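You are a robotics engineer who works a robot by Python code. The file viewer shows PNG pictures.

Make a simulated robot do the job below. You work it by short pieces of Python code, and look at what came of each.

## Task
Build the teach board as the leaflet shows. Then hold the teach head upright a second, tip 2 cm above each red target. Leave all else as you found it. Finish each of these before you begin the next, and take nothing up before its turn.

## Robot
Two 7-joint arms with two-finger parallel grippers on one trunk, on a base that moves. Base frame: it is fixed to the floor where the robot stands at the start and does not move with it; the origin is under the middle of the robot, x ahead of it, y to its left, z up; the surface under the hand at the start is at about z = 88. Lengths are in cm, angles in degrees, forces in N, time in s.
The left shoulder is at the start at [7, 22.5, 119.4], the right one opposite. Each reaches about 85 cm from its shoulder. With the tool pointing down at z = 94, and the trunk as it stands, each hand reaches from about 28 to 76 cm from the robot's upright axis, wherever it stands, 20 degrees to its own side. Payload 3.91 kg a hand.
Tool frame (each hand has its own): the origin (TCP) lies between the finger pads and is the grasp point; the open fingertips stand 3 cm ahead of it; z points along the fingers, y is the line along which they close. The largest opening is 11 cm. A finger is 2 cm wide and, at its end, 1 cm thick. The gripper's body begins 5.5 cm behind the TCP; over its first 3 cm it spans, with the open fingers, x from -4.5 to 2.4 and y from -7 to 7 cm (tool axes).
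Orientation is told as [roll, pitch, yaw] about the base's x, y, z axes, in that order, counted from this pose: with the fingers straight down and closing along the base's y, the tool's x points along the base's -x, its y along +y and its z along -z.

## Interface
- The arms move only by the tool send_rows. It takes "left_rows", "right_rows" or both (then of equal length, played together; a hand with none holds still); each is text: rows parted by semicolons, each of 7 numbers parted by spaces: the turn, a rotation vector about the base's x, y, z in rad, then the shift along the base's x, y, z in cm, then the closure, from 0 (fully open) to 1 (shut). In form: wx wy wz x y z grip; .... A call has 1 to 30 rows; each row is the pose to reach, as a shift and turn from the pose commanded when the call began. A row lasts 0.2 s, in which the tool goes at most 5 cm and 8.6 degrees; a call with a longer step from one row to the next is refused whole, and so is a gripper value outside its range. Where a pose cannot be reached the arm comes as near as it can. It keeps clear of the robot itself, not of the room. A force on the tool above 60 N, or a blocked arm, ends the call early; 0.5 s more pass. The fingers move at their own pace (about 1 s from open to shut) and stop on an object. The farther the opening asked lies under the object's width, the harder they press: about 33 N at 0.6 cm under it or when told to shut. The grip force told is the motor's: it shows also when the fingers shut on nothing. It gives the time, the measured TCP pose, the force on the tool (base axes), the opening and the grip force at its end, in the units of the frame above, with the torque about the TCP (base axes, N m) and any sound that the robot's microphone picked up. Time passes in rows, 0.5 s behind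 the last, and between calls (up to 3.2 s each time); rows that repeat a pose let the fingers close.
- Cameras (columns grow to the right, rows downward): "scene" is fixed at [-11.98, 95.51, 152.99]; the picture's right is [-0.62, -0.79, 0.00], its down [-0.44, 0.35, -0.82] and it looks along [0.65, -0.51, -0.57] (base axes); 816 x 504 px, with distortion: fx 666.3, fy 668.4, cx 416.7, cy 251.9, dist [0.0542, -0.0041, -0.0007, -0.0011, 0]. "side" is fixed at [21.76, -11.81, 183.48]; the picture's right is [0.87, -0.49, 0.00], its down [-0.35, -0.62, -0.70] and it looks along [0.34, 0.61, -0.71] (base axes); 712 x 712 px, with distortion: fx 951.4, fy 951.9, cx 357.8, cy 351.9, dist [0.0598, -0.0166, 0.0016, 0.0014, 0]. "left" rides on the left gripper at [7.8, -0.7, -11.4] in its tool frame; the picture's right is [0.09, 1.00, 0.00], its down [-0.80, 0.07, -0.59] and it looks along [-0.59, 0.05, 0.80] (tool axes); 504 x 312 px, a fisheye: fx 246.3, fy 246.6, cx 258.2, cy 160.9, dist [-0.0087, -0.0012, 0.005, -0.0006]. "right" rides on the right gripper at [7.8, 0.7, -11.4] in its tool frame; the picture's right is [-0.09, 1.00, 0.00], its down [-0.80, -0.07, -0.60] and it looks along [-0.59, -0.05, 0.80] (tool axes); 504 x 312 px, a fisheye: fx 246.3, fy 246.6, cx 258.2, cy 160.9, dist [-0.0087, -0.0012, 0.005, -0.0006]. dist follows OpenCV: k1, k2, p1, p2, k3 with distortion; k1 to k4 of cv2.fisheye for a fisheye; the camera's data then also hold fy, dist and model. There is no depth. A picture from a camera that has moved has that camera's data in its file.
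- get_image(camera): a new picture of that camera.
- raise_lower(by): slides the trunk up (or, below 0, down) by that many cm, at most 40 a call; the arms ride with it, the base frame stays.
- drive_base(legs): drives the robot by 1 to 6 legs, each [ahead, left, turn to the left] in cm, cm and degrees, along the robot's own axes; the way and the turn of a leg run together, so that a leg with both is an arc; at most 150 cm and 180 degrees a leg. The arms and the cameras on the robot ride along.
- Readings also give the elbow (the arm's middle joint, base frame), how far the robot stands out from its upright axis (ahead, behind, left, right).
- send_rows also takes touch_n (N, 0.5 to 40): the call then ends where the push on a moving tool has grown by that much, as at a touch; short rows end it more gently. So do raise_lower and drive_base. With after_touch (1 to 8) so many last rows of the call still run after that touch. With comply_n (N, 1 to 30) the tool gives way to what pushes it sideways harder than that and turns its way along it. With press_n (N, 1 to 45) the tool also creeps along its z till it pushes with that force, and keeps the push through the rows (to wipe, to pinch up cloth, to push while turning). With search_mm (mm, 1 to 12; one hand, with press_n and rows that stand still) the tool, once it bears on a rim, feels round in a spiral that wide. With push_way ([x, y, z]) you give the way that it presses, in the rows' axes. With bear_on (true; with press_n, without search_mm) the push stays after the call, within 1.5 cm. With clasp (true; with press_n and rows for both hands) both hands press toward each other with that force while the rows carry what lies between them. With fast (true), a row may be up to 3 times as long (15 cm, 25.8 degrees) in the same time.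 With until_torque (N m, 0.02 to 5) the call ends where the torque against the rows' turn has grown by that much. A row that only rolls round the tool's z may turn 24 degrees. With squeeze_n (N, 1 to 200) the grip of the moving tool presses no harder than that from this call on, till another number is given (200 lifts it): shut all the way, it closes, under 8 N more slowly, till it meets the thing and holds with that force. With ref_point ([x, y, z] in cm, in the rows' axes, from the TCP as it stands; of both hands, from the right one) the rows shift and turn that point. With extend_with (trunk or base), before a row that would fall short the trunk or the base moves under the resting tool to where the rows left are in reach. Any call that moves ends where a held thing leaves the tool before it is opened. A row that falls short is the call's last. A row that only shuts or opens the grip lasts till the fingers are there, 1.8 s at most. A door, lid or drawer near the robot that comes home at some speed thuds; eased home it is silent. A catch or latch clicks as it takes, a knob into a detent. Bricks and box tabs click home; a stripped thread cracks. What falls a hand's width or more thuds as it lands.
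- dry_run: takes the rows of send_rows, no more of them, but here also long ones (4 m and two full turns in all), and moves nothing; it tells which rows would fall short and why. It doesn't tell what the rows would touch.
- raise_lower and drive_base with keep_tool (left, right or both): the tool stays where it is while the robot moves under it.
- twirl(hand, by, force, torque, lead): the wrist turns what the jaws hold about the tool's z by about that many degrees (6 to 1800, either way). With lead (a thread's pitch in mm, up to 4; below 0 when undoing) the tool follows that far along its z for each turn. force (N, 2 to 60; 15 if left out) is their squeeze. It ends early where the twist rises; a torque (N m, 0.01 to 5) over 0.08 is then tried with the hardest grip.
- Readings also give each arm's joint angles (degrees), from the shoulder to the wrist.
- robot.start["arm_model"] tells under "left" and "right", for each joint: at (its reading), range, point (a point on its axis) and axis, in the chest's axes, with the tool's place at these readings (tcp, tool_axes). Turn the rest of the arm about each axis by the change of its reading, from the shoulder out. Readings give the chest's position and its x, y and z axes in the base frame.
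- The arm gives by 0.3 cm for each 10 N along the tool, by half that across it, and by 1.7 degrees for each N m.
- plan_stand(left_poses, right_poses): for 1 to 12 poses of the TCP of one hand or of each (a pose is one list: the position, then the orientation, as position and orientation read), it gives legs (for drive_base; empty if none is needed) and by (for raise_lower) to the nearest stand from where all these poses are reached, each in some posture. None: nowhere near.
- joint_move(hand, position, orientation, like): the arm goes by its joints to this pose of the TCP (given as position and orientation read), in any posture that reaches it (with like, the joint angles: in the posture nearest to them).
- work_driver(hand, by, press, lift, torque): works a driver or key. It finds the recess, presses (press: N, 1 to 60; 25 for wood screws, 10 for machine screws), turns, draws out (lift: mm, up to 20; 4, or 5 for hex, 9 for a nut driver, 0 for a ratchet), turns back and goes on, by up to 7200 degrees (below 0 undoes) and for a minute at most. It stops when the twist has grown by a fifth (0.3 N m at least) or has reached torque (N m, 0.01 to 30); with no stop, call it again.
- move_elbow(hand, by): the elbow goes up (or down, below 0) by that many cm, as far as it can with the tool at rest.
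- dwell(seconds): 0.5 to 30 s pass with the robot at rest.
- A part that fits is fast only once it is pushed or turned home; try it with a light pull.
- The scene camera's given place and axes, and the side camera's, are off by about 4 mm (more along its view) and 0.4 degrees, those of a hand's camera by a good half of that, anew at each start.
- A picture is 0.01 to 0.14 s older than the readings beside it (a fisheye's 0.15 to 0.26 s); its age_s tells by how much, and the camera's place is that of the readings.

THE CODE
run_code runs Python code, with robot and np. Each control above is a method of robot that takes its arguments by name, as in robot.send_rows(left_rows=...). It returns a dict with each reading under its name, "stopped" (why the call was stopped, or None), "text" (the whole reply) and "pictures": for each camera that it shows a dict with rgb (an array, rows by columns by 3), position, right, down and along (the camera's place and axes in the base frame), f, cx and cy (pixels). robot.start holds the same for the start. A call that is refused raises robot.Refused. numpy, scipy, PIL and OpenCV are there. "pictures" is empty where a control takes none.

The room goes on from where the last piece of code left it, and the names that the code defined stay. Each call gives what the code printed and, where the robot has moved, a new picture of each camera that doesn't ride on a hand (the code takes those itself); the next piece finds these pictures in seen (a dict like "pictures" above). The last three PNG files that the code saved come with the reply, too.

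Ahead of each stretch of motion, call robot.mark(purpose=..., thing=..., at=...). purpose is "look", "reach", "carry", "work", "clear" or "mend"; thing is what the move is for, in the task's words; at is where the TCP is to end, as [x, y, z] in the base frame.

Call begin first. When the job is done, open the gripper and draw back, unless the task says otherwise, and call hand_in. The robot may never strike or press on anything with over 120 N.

Request:
begin()

```text
The code runs in /workdir/runs/start0.
t: 0.0
left_position: [7.65, 50.69, 120.91]
left_orientation: [-0.1, 0.0, 0.1]
left_force: [0.1, -0.1, 0.2]
left_torque: [0.0, 0.02, -0.02]
left_finger_gap: 10.99
left_gripper_force: 0.1
left_joint angles: [154.2, -7.4, 62.4, 121.3, 58.5, 67.1, 117.2]
left_elbow: [19.03, 20.24, 147.03]
right_position: [44.27, 0.33, 115.66]
right_orientation: [-0.1, 0.0, 0.0]
right_force: [0.5, -0.2, 0.9]
right_torque: [-0.04, 0.03, -0.02]
right_finger_gap: 11.01
right_gripper_force: 0.0
right_joint angles: [157.1, 1.2, -132.7, 96.6, -40.2, 62.3, -172.1]
right_elbow: [20.01, -21.7, 146.41]
trunk travel left (down, up): [-68.9, 25.1]
robot x, y, heading: [-0.01, -0.09, 0.1]
stands out: [48.8, 26.5, 57.7, 29.1]
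chest position: [0.25, 0.16, 119.26]
chest axes: [[1.0, 0.0, -0.0025], [0.0, 1.0, -0.0014], [0.0025, 0.0014, 1.0]]
at 0 s; pictures: scene, side
```

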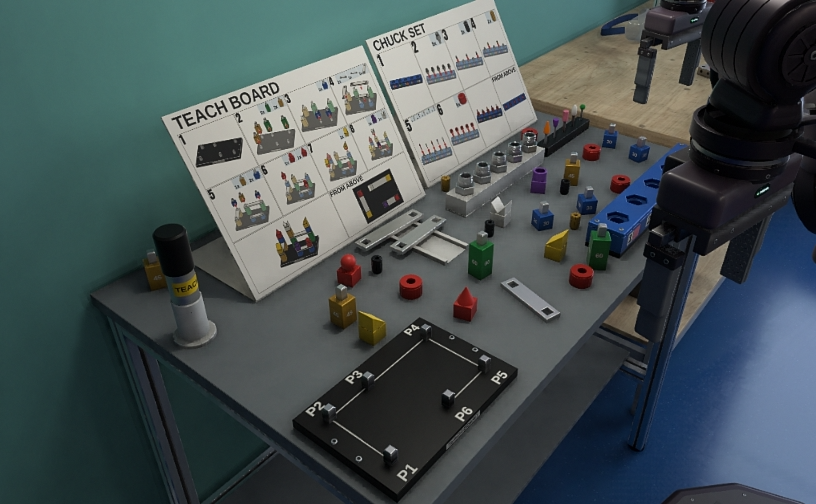

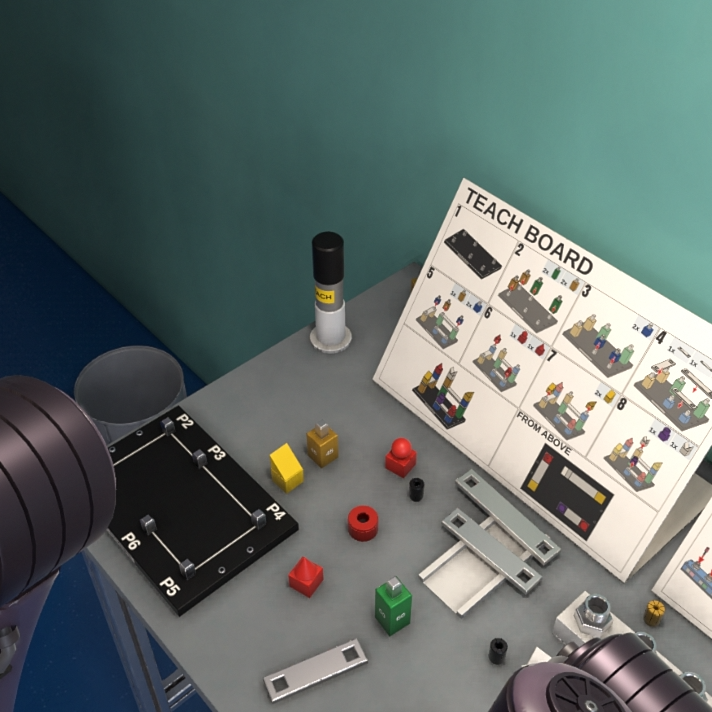

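```python
import numpy as np, cv2, os
from PIL import Image
print(os.getcwd())
st=robot.start
print(st.keys())
print(st['text'] if 'text' in st else None)
for k,v in st['pictures'].items():
    print(k,{kk:(vv if kk!='rgb' else vv.shape) for kk,vv in v.items()})
print(st['arm_model'])
def crop(p,x0,y0,x1,y1,s,name):
    a=p['rgb'] if isinstance(p,dict) else p
    im=Image.fromarray(a[y0:y1,x0:x1]).resize((int((x1-x0)*s),int((y1-y0)*s)),Image.LANCZOS)
    im.save(name)
P0=st['pictures']
crop(P0['side'],370,170,712,590,3.5,'a.png')
crop(P0['scene'],155,40,435,310,5,'b.png')
```

```text
/workdir/runs/start0
dict_keys(['stopped', 'text', 't', 'left_position', 'left_orientation', 'left_force', 'left_torque', 'left_finger_gap', 'left_gripper_force', 'left_joint angles', 'left_elbow', 'right_position', 'right_orientation', 'right_force', 'right_torque', 'right_finger_gap', 'right_gripper_force', 'right_joint angles', 'right_elbow', 'trunk travel left (down, up)', 'robot x, y, heading', 'stands out', 'chest position', 'chest axes', 'pictures', 'arm_model'])
t: 0.0
left_position: [7.65, 50.69, 120.91]
left_orientation: [-0.1, 0.0, 0.1]
left_force: [0.1, -0.1, 0.2]
left_torque: [0.0, 0.02, -0.02]
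left_finger_gap: 10.99
left_gripper_force: 0.1
left_joint angles: [154.2, -7.4, 62.4, 121.3, 58.5, 67.1, 117.2]
left_elbow: [19.03, 20.24, 147.03]
right_position: [44.27, 0.33, 115.66]
right_orientation: [-0.1, 0.0, 0.0]
right_force: [0.5, -0.2, 0.9]
right_torque: [-0.04, 0.03, -0.02]
right_finger_gap: 11.01
right_gripper_force: 0.0
right_joint angles: [157.1, 1.2, -132.7, 96.6, -40.2, 62.3, -172.1]
right_elbow: [20.01, -21.7, 146.41]
trunk travel left (down, up): [-68.9, 25.1]
robot x, y, heading: [-0.01, -0.09, 0.1]
stands out: [48.8, 26.5, 57.7, 29.1]
chest position: [0.25, 0.16, 119.26]
chest axes: [[1.0, 0.0, -0.0025], [0.0, 1.0, -0.0014], [0.0025, 0.0014, 1.0]]
scene {'position': array([-11.98,  95.51, 152.99]), 'right': array([-0.6194, -0.785 ,  0.    ]), 'down': array([-0.4443,  0.3506, -0.8244]), 'along': array([ 0.6472, -0.5107, -0.566 ]), 'f': 666.3, 'cx': 416.7, 'cy': 251.9, 'fy': 668.4, 'dist': array([ 0.0542, -0.0041, -0.0007, -0.0011,  0.    ]), 'model': 'radial', 'age_s': 0.047, 'rgb': (504, 816, 3)}
right {'position': array([ 36.58,   1.01, 127.11]), 'right': array([ 0.0877,  0.9961, -0.0019]), 'down': array([ 0.8025, -0.0695,  0.5927]), 'along': array([ 0.5903, -0.0536, -0.8054]), 'f': 246.3, 'cx': 258.2, 'cy': 160.9, 'fy': 246.6, 'dist': array([-0.0087, -0.0012,  0.005 , -0.0006]), 'model': 'fisheye', 'age_s': 0.229, 'rgb': (312, 504, 3)}
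left {'position': array([-1.0000e-02,  5.0000e+01,  1.3234e+02]), 'right': array([-0.0879,  0.9961, -0.0016]), 'down': array([0.8018, 0.0717, 0.5932]), 'along': array([ 0.5911,  0.0509, -0.805 ]), 'f': 246.3, 'cx': 258.2, 'cy': 160.9, 'fy': 246.6, 'dist': array([-0.0087, -0.0012,  0.005 , -0.0006]), 'model': 'fisheye', 'age_s': 0.203, 'rgb': (312, 504, 3)}
side {'position': array([ 21.76, -11.81, 183.48]), 'right': array([ 0.872 , -0.4894,  0.    ]), 'down': array([-0.3479, -0.6199, -0.7033]), 'along': array([ 0.3442,  0.6133, -0.7109]), 'f': 951.4, 'cx': 357.8, 'cy': 351.9, 'fy': 951.9, 'dist': array([ 0.0598, -0.0166,  0.0016,  0.0014,  0.    ]), 'model': 'radial', 'age_s': 0.048, 'rgb': (712, 712, 3)}
{'left': {'at': [154.23, -7.45, 62.38, 121.32, 58.54, 67.09, 117.25], 'range': [[-66.0, 170.0], [-23.0, 147.0], [-147.0, 147.0], [2.0, 144.0], [-84.0, 84.0], [-115.0, 115.0], [-172.0, 172.0]], 'point': [[6.7, 15.33, 0.06], [6.7, 22.33, 0.07], [10.56, 21.16, 8.11], [18.83, 20.17, 27.49], [3.86, 44.17, 23.53], [7.03, 50.32, 20.63], [7.05, 50.33, 15.13]], 'axis': [[0.0, -1.0, -0.0014], [-0.9016, -0.0006, 0.4325], [-0.4289, 0.1308, -0.8938], [-0.8249, -0.4601, 0.3284], [-0.1749, -0.3447, -0.9223], [-0.8891, 0.4578, -0.0025], [-0.0035, -0.0015, 1.0]], 'slides': [False, False, False, False, False, False, False], 'tcp': [7.1, 50.35, 1.63], 'tool_axes': [[-1.0, 0.0, -0.0035], [-0.0001, 1.0, 0.0015], [0.0035, 0.0015, -1.0]]}, 'right': {'at': [157.07, 1.23, -132.67, 96.62, -40.25, 62.27, -172.14], 'range': [[-66.0, 170.0], [-23.0, 147.0], [-147.0, 147.0], [2.0, 144.0], [-84.0, 84.0], [-115.0, 115.0], [-172.0, 172.0]], 'point': [[6.7, -15.67, 0.01], [6.7, -22.67, 0.0], [10.19, -22.87, 8.3], [19.58, -21.88, 27.16], [37.09, -0.86, 18.92], [43.68, 0.05, 15.45], [43.7, 0.06, 9.95]], 'axis':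 [[0.0, -1.0, -0.0014], [0.922, 0.0005, -0.3873], [0.3872, -0.0228, 0.9217], [-0.6722, 0.6773, 0.2991], [0.4574, 0.0622, 0.8871], [-0.1369, 0.9906, 0.0012], [0.004, 0.0017, -1.0]], 'slides': [False, False, False, False, False, False, False], 'tcp': [43.75, 0.08, -3.55], 'tool_axes': [[-1.0, -0.0001, -0.004], [-0.0001, 1.0, 0.0017], [0.004, 0.0017, -1.0]]}}
at 0 s; pictures: a.png, b.png
```

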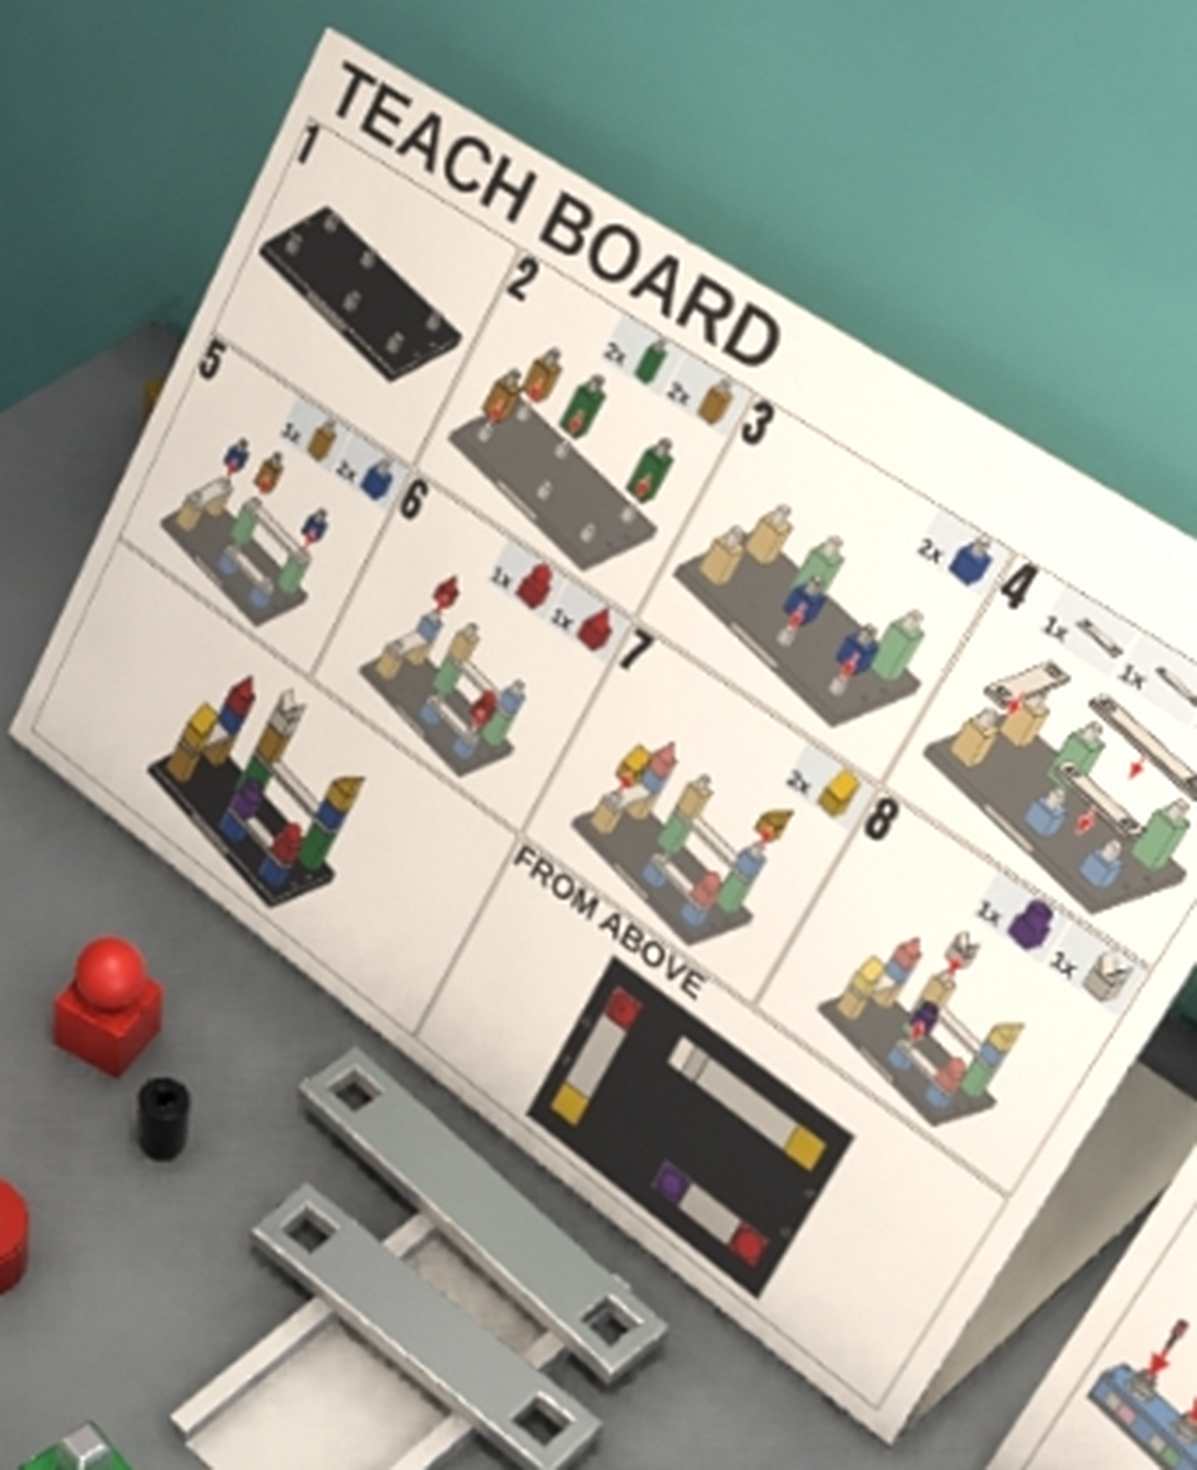

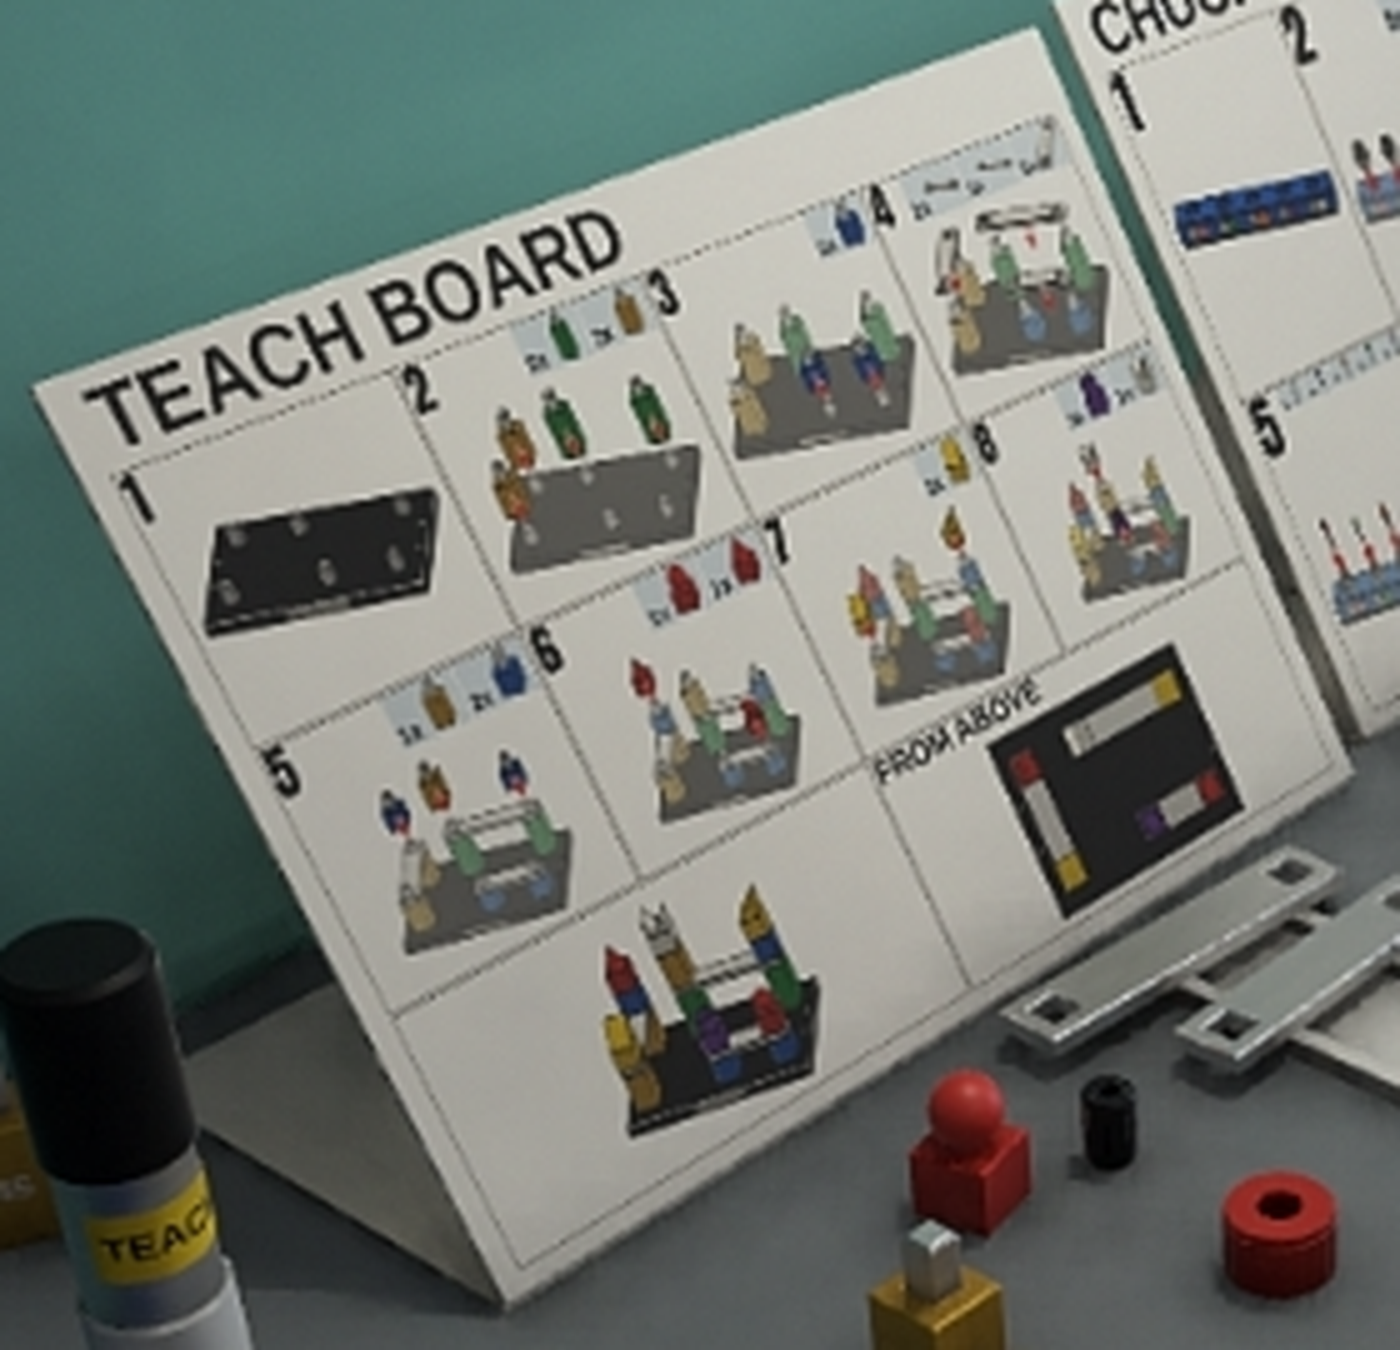

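```python
crop(P0['scene'],420,90,700,330,5,'a.png')
crop(P0['scene'],130,210,530,504,3.5,'b.png')
a=np.vstack([P0['left']['rgb'],P0['right']['rgb']])
Image.fromarray(a).resize((504*2,624*2),Image.LANCZOS).save('c.png')
```

```text
at 0 s; pictures: a.png, b.png, c.png
```

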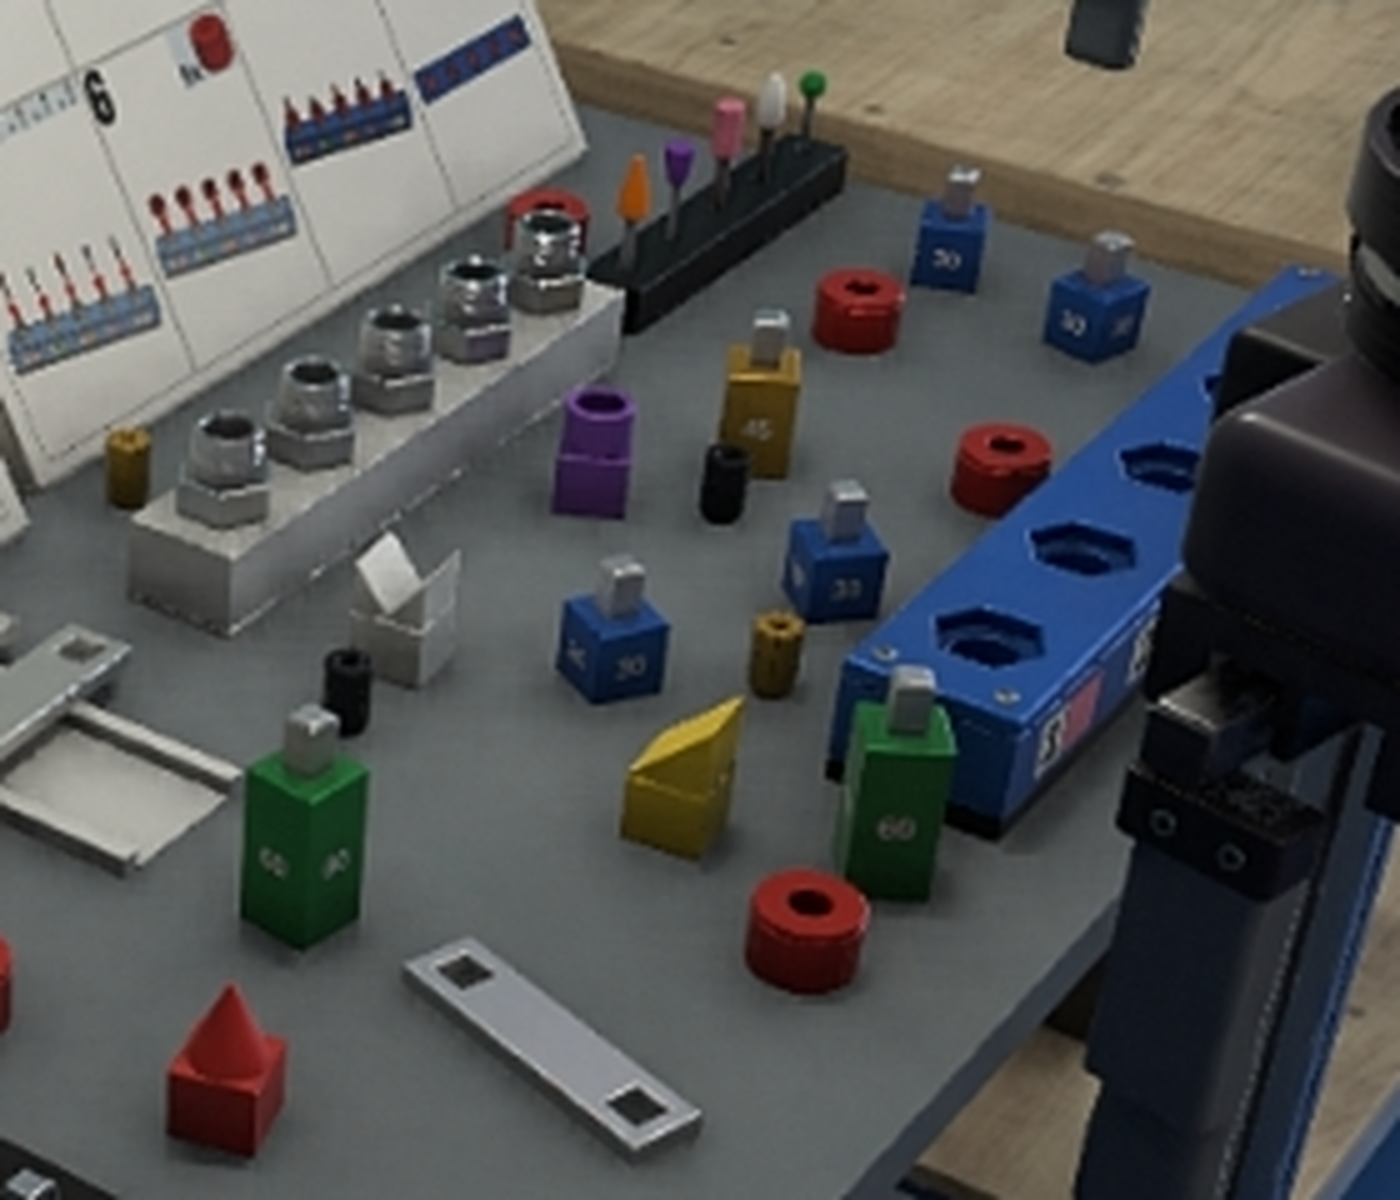

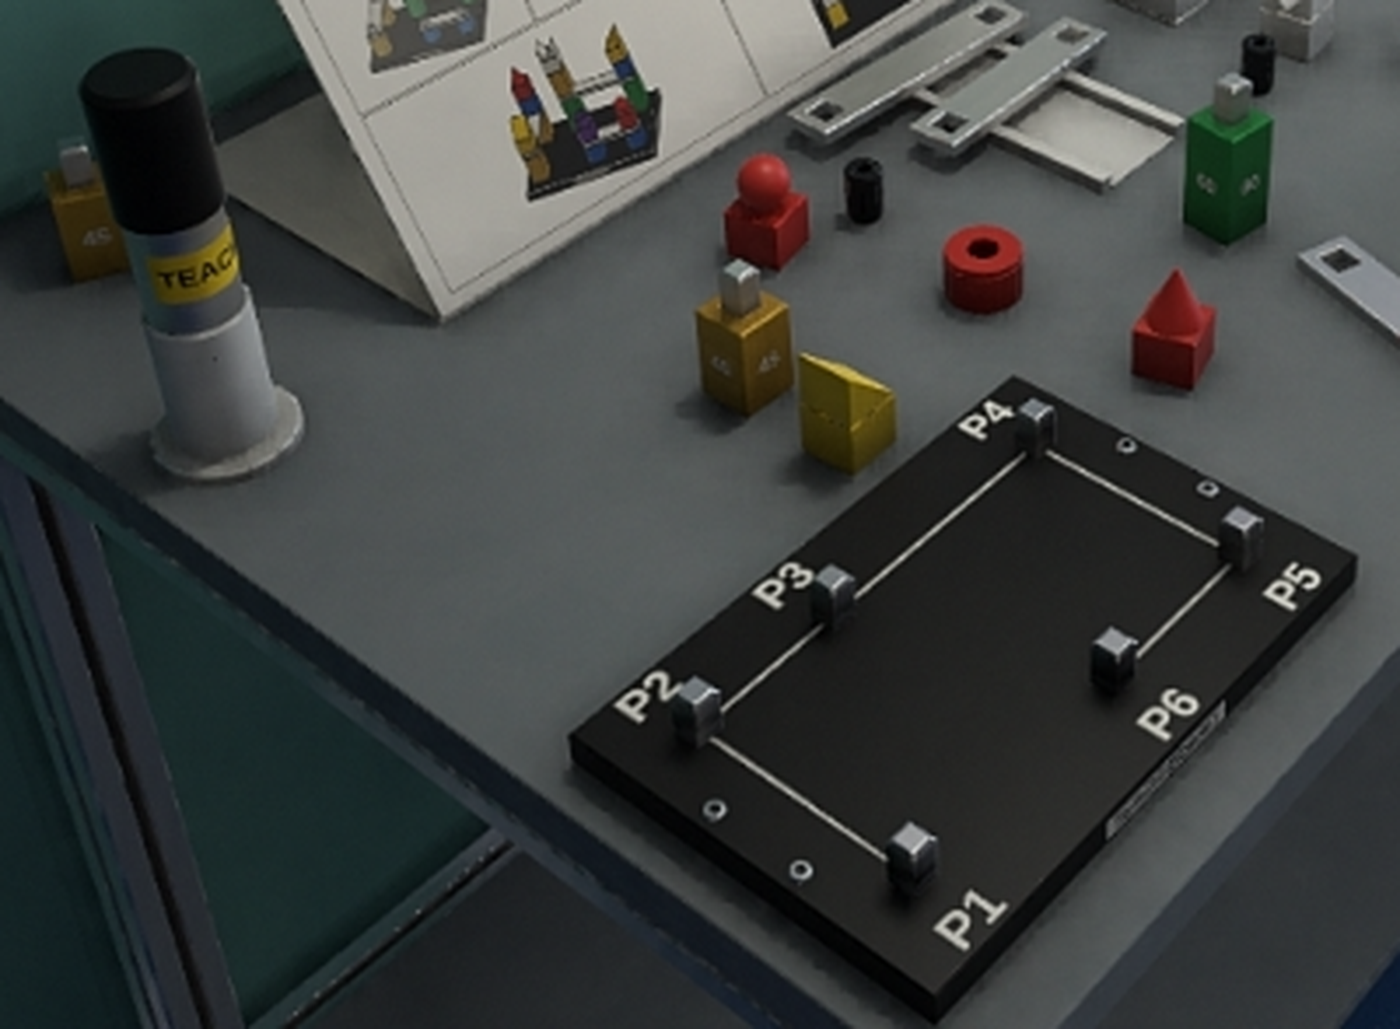

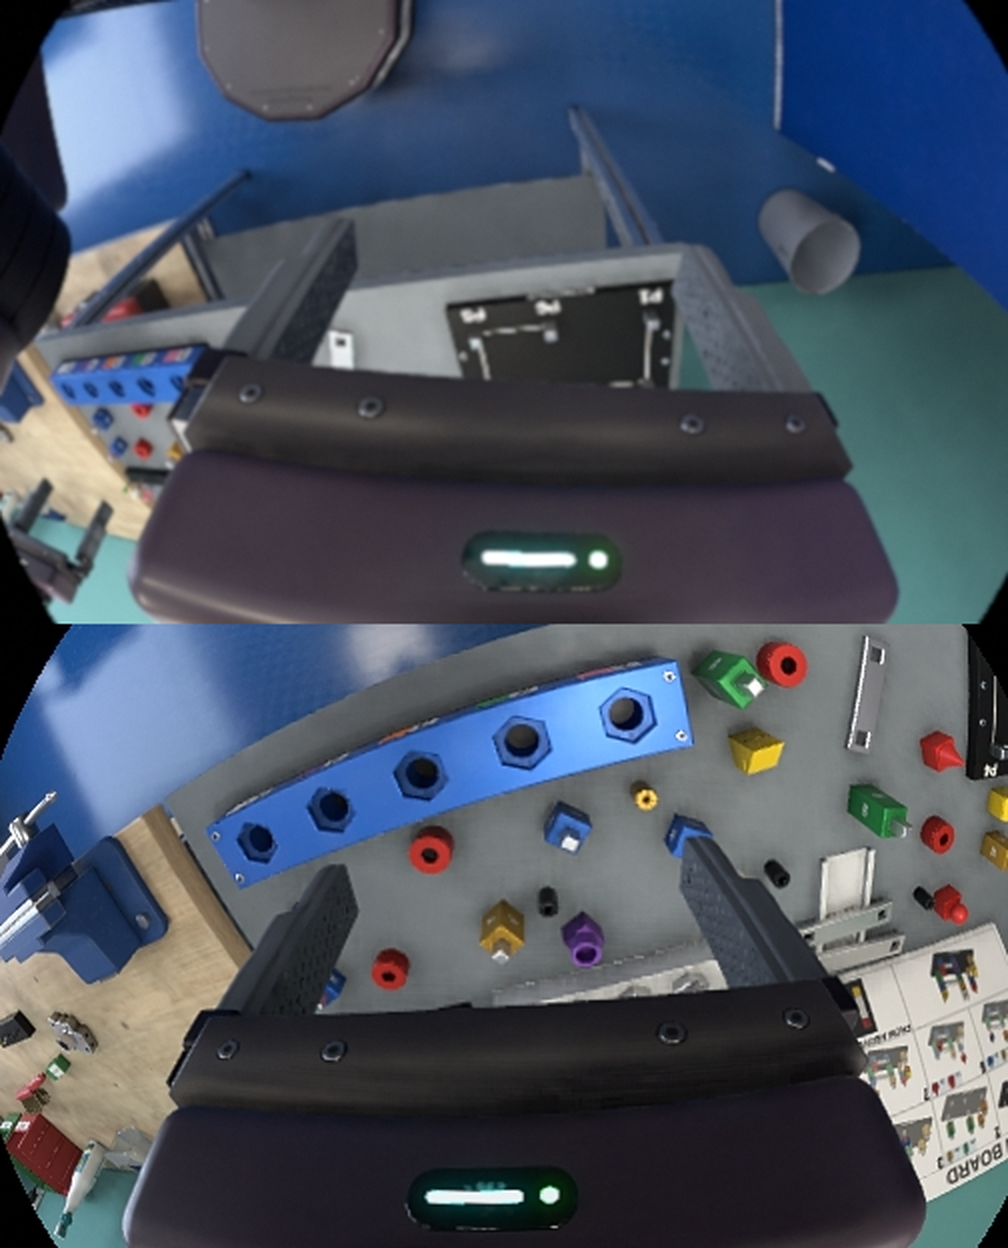

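```python
from scipy.spatial.transform import Rotation as Rot
from scipy.optimize import least_squares
def Kof(p): return np.array([[p['f'],0,p['cx']],[0,p['fy'],p['cy']],[0,0,1.]])
def Rof(p):
    M=np.array([p['right'],p['down'],p['along']],float)
    u,s,vt=np.linalg.svd(M); return u@vt
def proj(p,X):
    X=np.asarray(X,float); sh=X.shape[:-1]; X=X.reshape(-1,3)
    C=(X-p['position'])@Rof(p).T
    d=p['dist']
    if p['model']=='fisheye':
        r=np.hypot(C[:,0],C[:,1]); th=np.arctan2(r,C[:,2])
        td=th*(1+d[0]*th**2+d[1]*th**4+d[2]*th**6+d[3]*th**8)
        s=td/np.maximum(r,1e-9); x=C[:,0]*s;y=C[:,1]*s
    else:
        x0=C[:,0]/C[:,2];y0=C[:,1]/C[:,2];r2=x0**2+y0**2
        k=1+d[0]*r2+d[1]*r2**2+d[4]*r2**3
        x=x0*k+2*d[2]*x0*y0+d[3]*(r2+2*x0**2); y=y0*k+d[2]*(r2+2*y0**2)+2*d[3]*x0*y0
    return np.stack([x*p['f']+p['cx'],y*p['fy']+p['cy']],-1).reshape(sh+(2,))
def ray(p,uv):
    uv=np.asarray(uv,float).reshape(-1,2)
    x=(uv[:,0]-p['cx'])/p['f'];y=(uv[:,1]-p['cy'])/p['fy'];d=p['dist']
    if p['model']=='fisheye':
        td=np.hypot(x,y);th=td.copy()
        for i in range(20): th=td/(1+d[0]*th**2+d[1]*th**4+d[2]*th**6+d[3]*th**8)
        s=np.sin(th)/np.maximum(td,1e-9);C=np.stack([x*s,y*s,np.cos(th)],-1)
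    else:
        u=cv2.undistortPoints(uv.reshape(-1,1,2),Kof(p),np.array(d,float)).reshape(-1,2)
        C=np.c_[u,np.ones(len(u))];C/=np.linalg.norm(C,axis=1,keepdims=True)
    return C@Rof(p)
def onz(p,uv,z):
    r=ray(p,uv);t=(z-p['position'][2])/r[:,2]
    o=p['position']+r*t[:,None]
    return o[0] if len(o)==1 else o
def tri(obs):
    A=np.zeros((3,3));b=np.zeros(3)
    for p,uv in obs:
        r=ray(p,uv)[0];M=np.eye(3)-np.outer(r,r);A+=M;b+=M@p['position']
    X=np.linalg.solve(A,b)
    return X,[np.round(proj(p,X)-np.array(uv),1) for p,uv in obs]
def rect(p,O,U,V,w,h,s):
    gx,gy=np.meshgrid(np.arange(int(w*s))/s,np.arange(int(h*s))/s)
    X=np.array(O)+gx[...,None]*np.array(U)+gy[...,None]*np.array(V)
    uv=proj(p,X).astype(np.float32)
    return cv2.remap(p['rgb'],uv[...,0],uv[...,1],cv2.INTER_CUBIC)
sc,sd=P0['scene'],P0['side']
TL=tri([(sc,(161.3,116.3)),(sd,(463.5,177.5))]);print(TL)
BL=tri([(sc,(255.5,301)),(sd,(372.5,379.5))]);print(BL)
BR=tri([(sc,(425.5,194)),(sd,(625,582))]);print(BR)
U=BR[0]-BL[0];w=np.linalg.norm(U);U/=w;V=BL[0]-TL[0];h=np.linalg.norm(V);V/=h
print(w,h,U@V)
LF=(TL[0],U,V,w,h)
Image.fromarray(rect(sd,TL[0],U,V,w,h,45)).save('a.png')
Image.fromarray(rect(sc,TL[0],U,V,w,h,45)).save('b.png')
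for n,a,b in [('P2',(328.5,407),(167,422)),('P3',(367.5,374.5),(199,454)),('P4',(426,327),(258.5,514.5)),('P5',(484.5,358),(188,564)),('P6',(448,392.5),(148,519.5)),('cone',(466,286.5),(305,559)),('green',(482,233),(394,583)),('ochre',(341,287),(322,426))]:
    print(n,tri([(sc,a),(sd,b)]))
```

```text
(array([ 81.73332578,  68.13420202, 114.29175397]), [array([0.2, 0.2]), array([ 0.1, -0.3])])
(array([67.11159513, 64.86296511, 88.11453984]), [array([0.1, 0.1]), array([ 0.1, -0.1])])
(array([76.15850223, 23.72063986, 88.58327397]), [array([0.2, 0.2]), array([ 0.2, -0.4])])
42.12786686334273 30.161938558447662 -0.007842628325948375
P2 (array([39.22159706, 68.83724567, 91.11469353]), [array([0., 0.]), array([ 0., -0.])])
P3 (array([40.74788111, 61.99531103, 91.17104064]), [array([-0., -0.]), array([-0.,  0.])])
P4 (array([43.30240426, 50.24984724, 91.18145635]), [array([-0.2, -0.1]), array([-0.1,  0.2])])
P5 (array([33.64638742, 48.08209326, 91.2098626 ]), [array([-0.4, -0.2]), array([-0.3,  0.4])])
P6 (array([31.89834718, 55.90303829, 91.22081705]), [array([-0.1, -0.1]), array([-0.1,  0.1])])
cone (array([44.92716652, 41.25818111, 93.01856277]), [array([0.4, 0.3]), array([ 0.3, -0.5])])
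green (array([51.02975264, 32.55071196, 95.79602263]), [array([0.5, 0.4]), array([ 0.5, -0.8])])
ochre (array([55.08868814, 56.47047998, 94.0030201 ]), [array([0.5, 0.5]), array([ 0.4, -0.8])])
at 0 s; pictures: a.png, b.png
```

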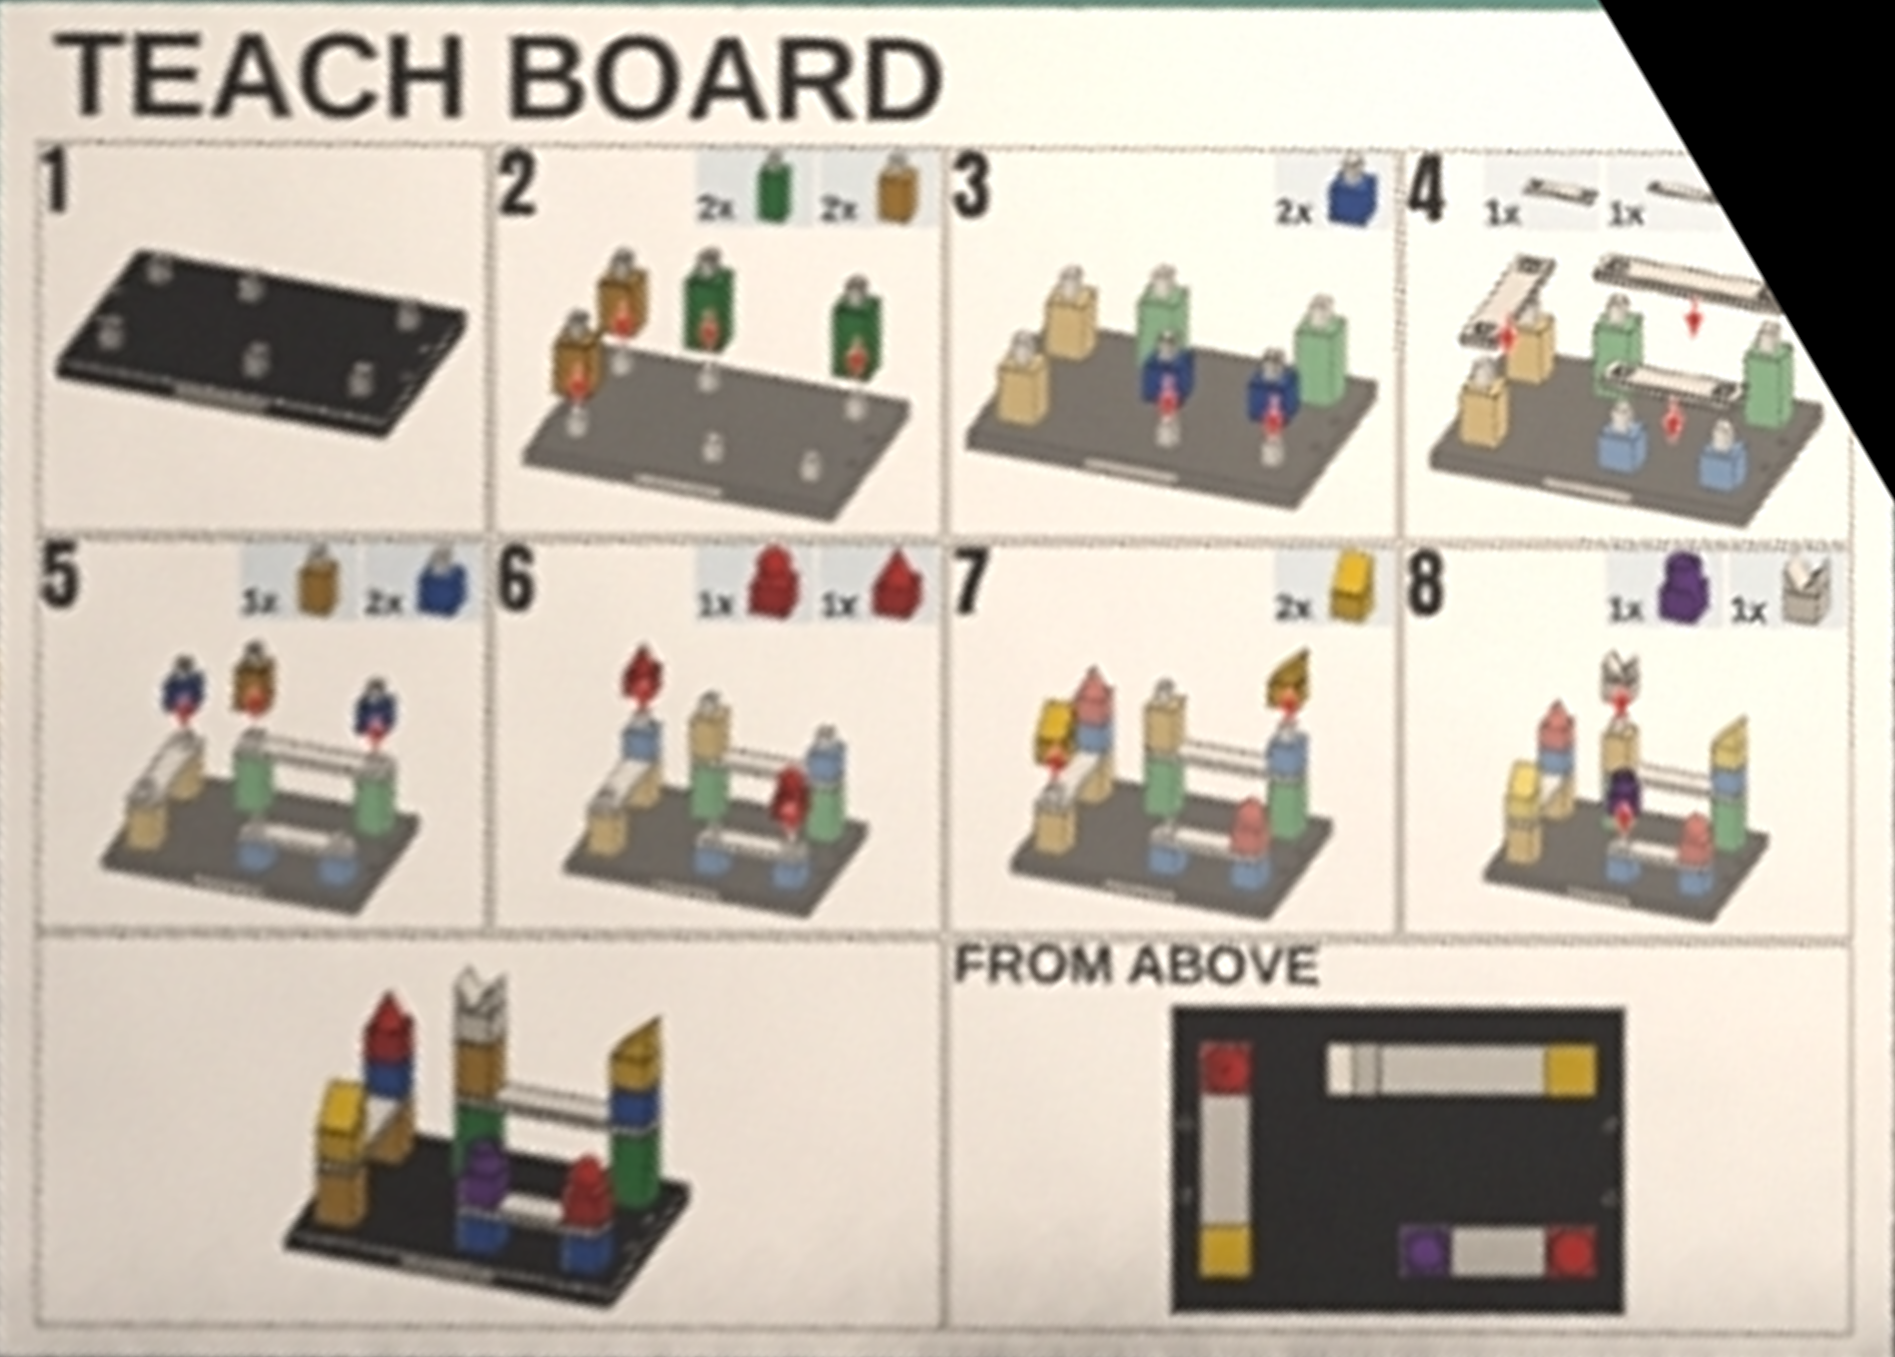

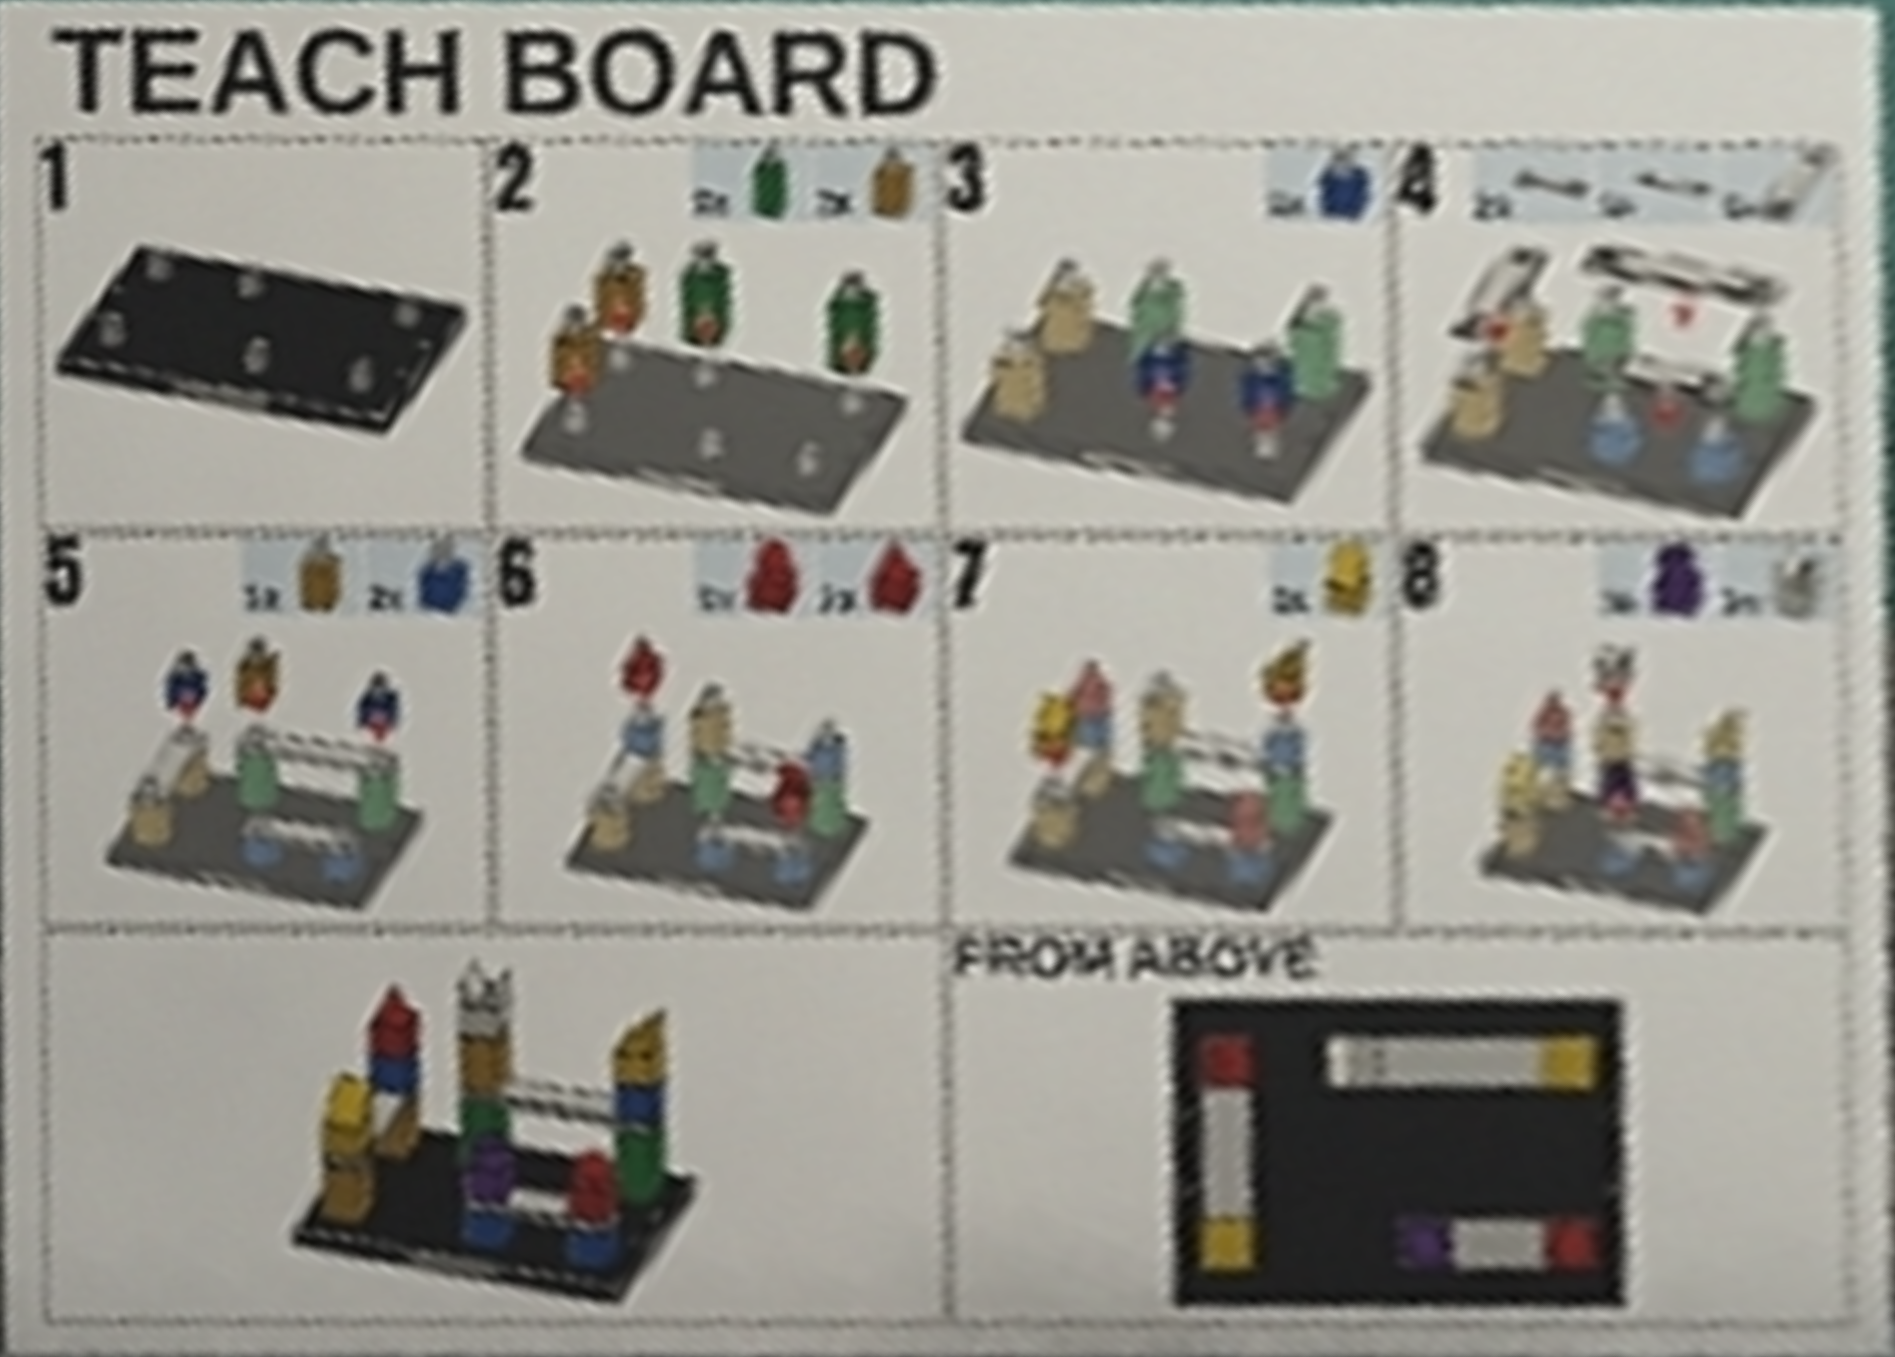

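```python
def topview(p,z,x0,x1,y0,y1,s,grid=10):
    # picture: up = +x, left = +y
    im=rect(p,[x1,y1,z],np.array([0,-1,0.]),np.array([-1,0,0.]),y1-y0,x1-x0,s).copy()
    if grid:
        for x in np.arange(np.ceil(x0/grid)*grid,x1,grid):
            r=int(round((x1-x)*s));cv2.line(im,(0,r),(im.shape[1],r),(255,255,0),1);cv2.putText(im,'%g'%x,(2,r-2),0,0.5,(255,255,0),1)
        for y in np.arange(np.ceil(y0/grid)*grid,y1,grid):
            c=int(round((y1-y)*s));cv2.line(im,(c,0),(c,im.shape[0]),(255,255,0),1);cv2.putText(im,'%g'%y,(c+2,12),0,0.5,(255,255,0),1)
    return im
Image.fromarray(topview(sc,88,15,100,-35,90,13)).save('a.png')
Image.fromarray(topview(sd,88,15,100,-35,90,13)).save('b.png')
Image.fromarray(topview(P0['right'],88,15,100,-35,90,13)).save('c.png')
```

```text
at 0 s; pictures: a.png, b.png, c.png
```

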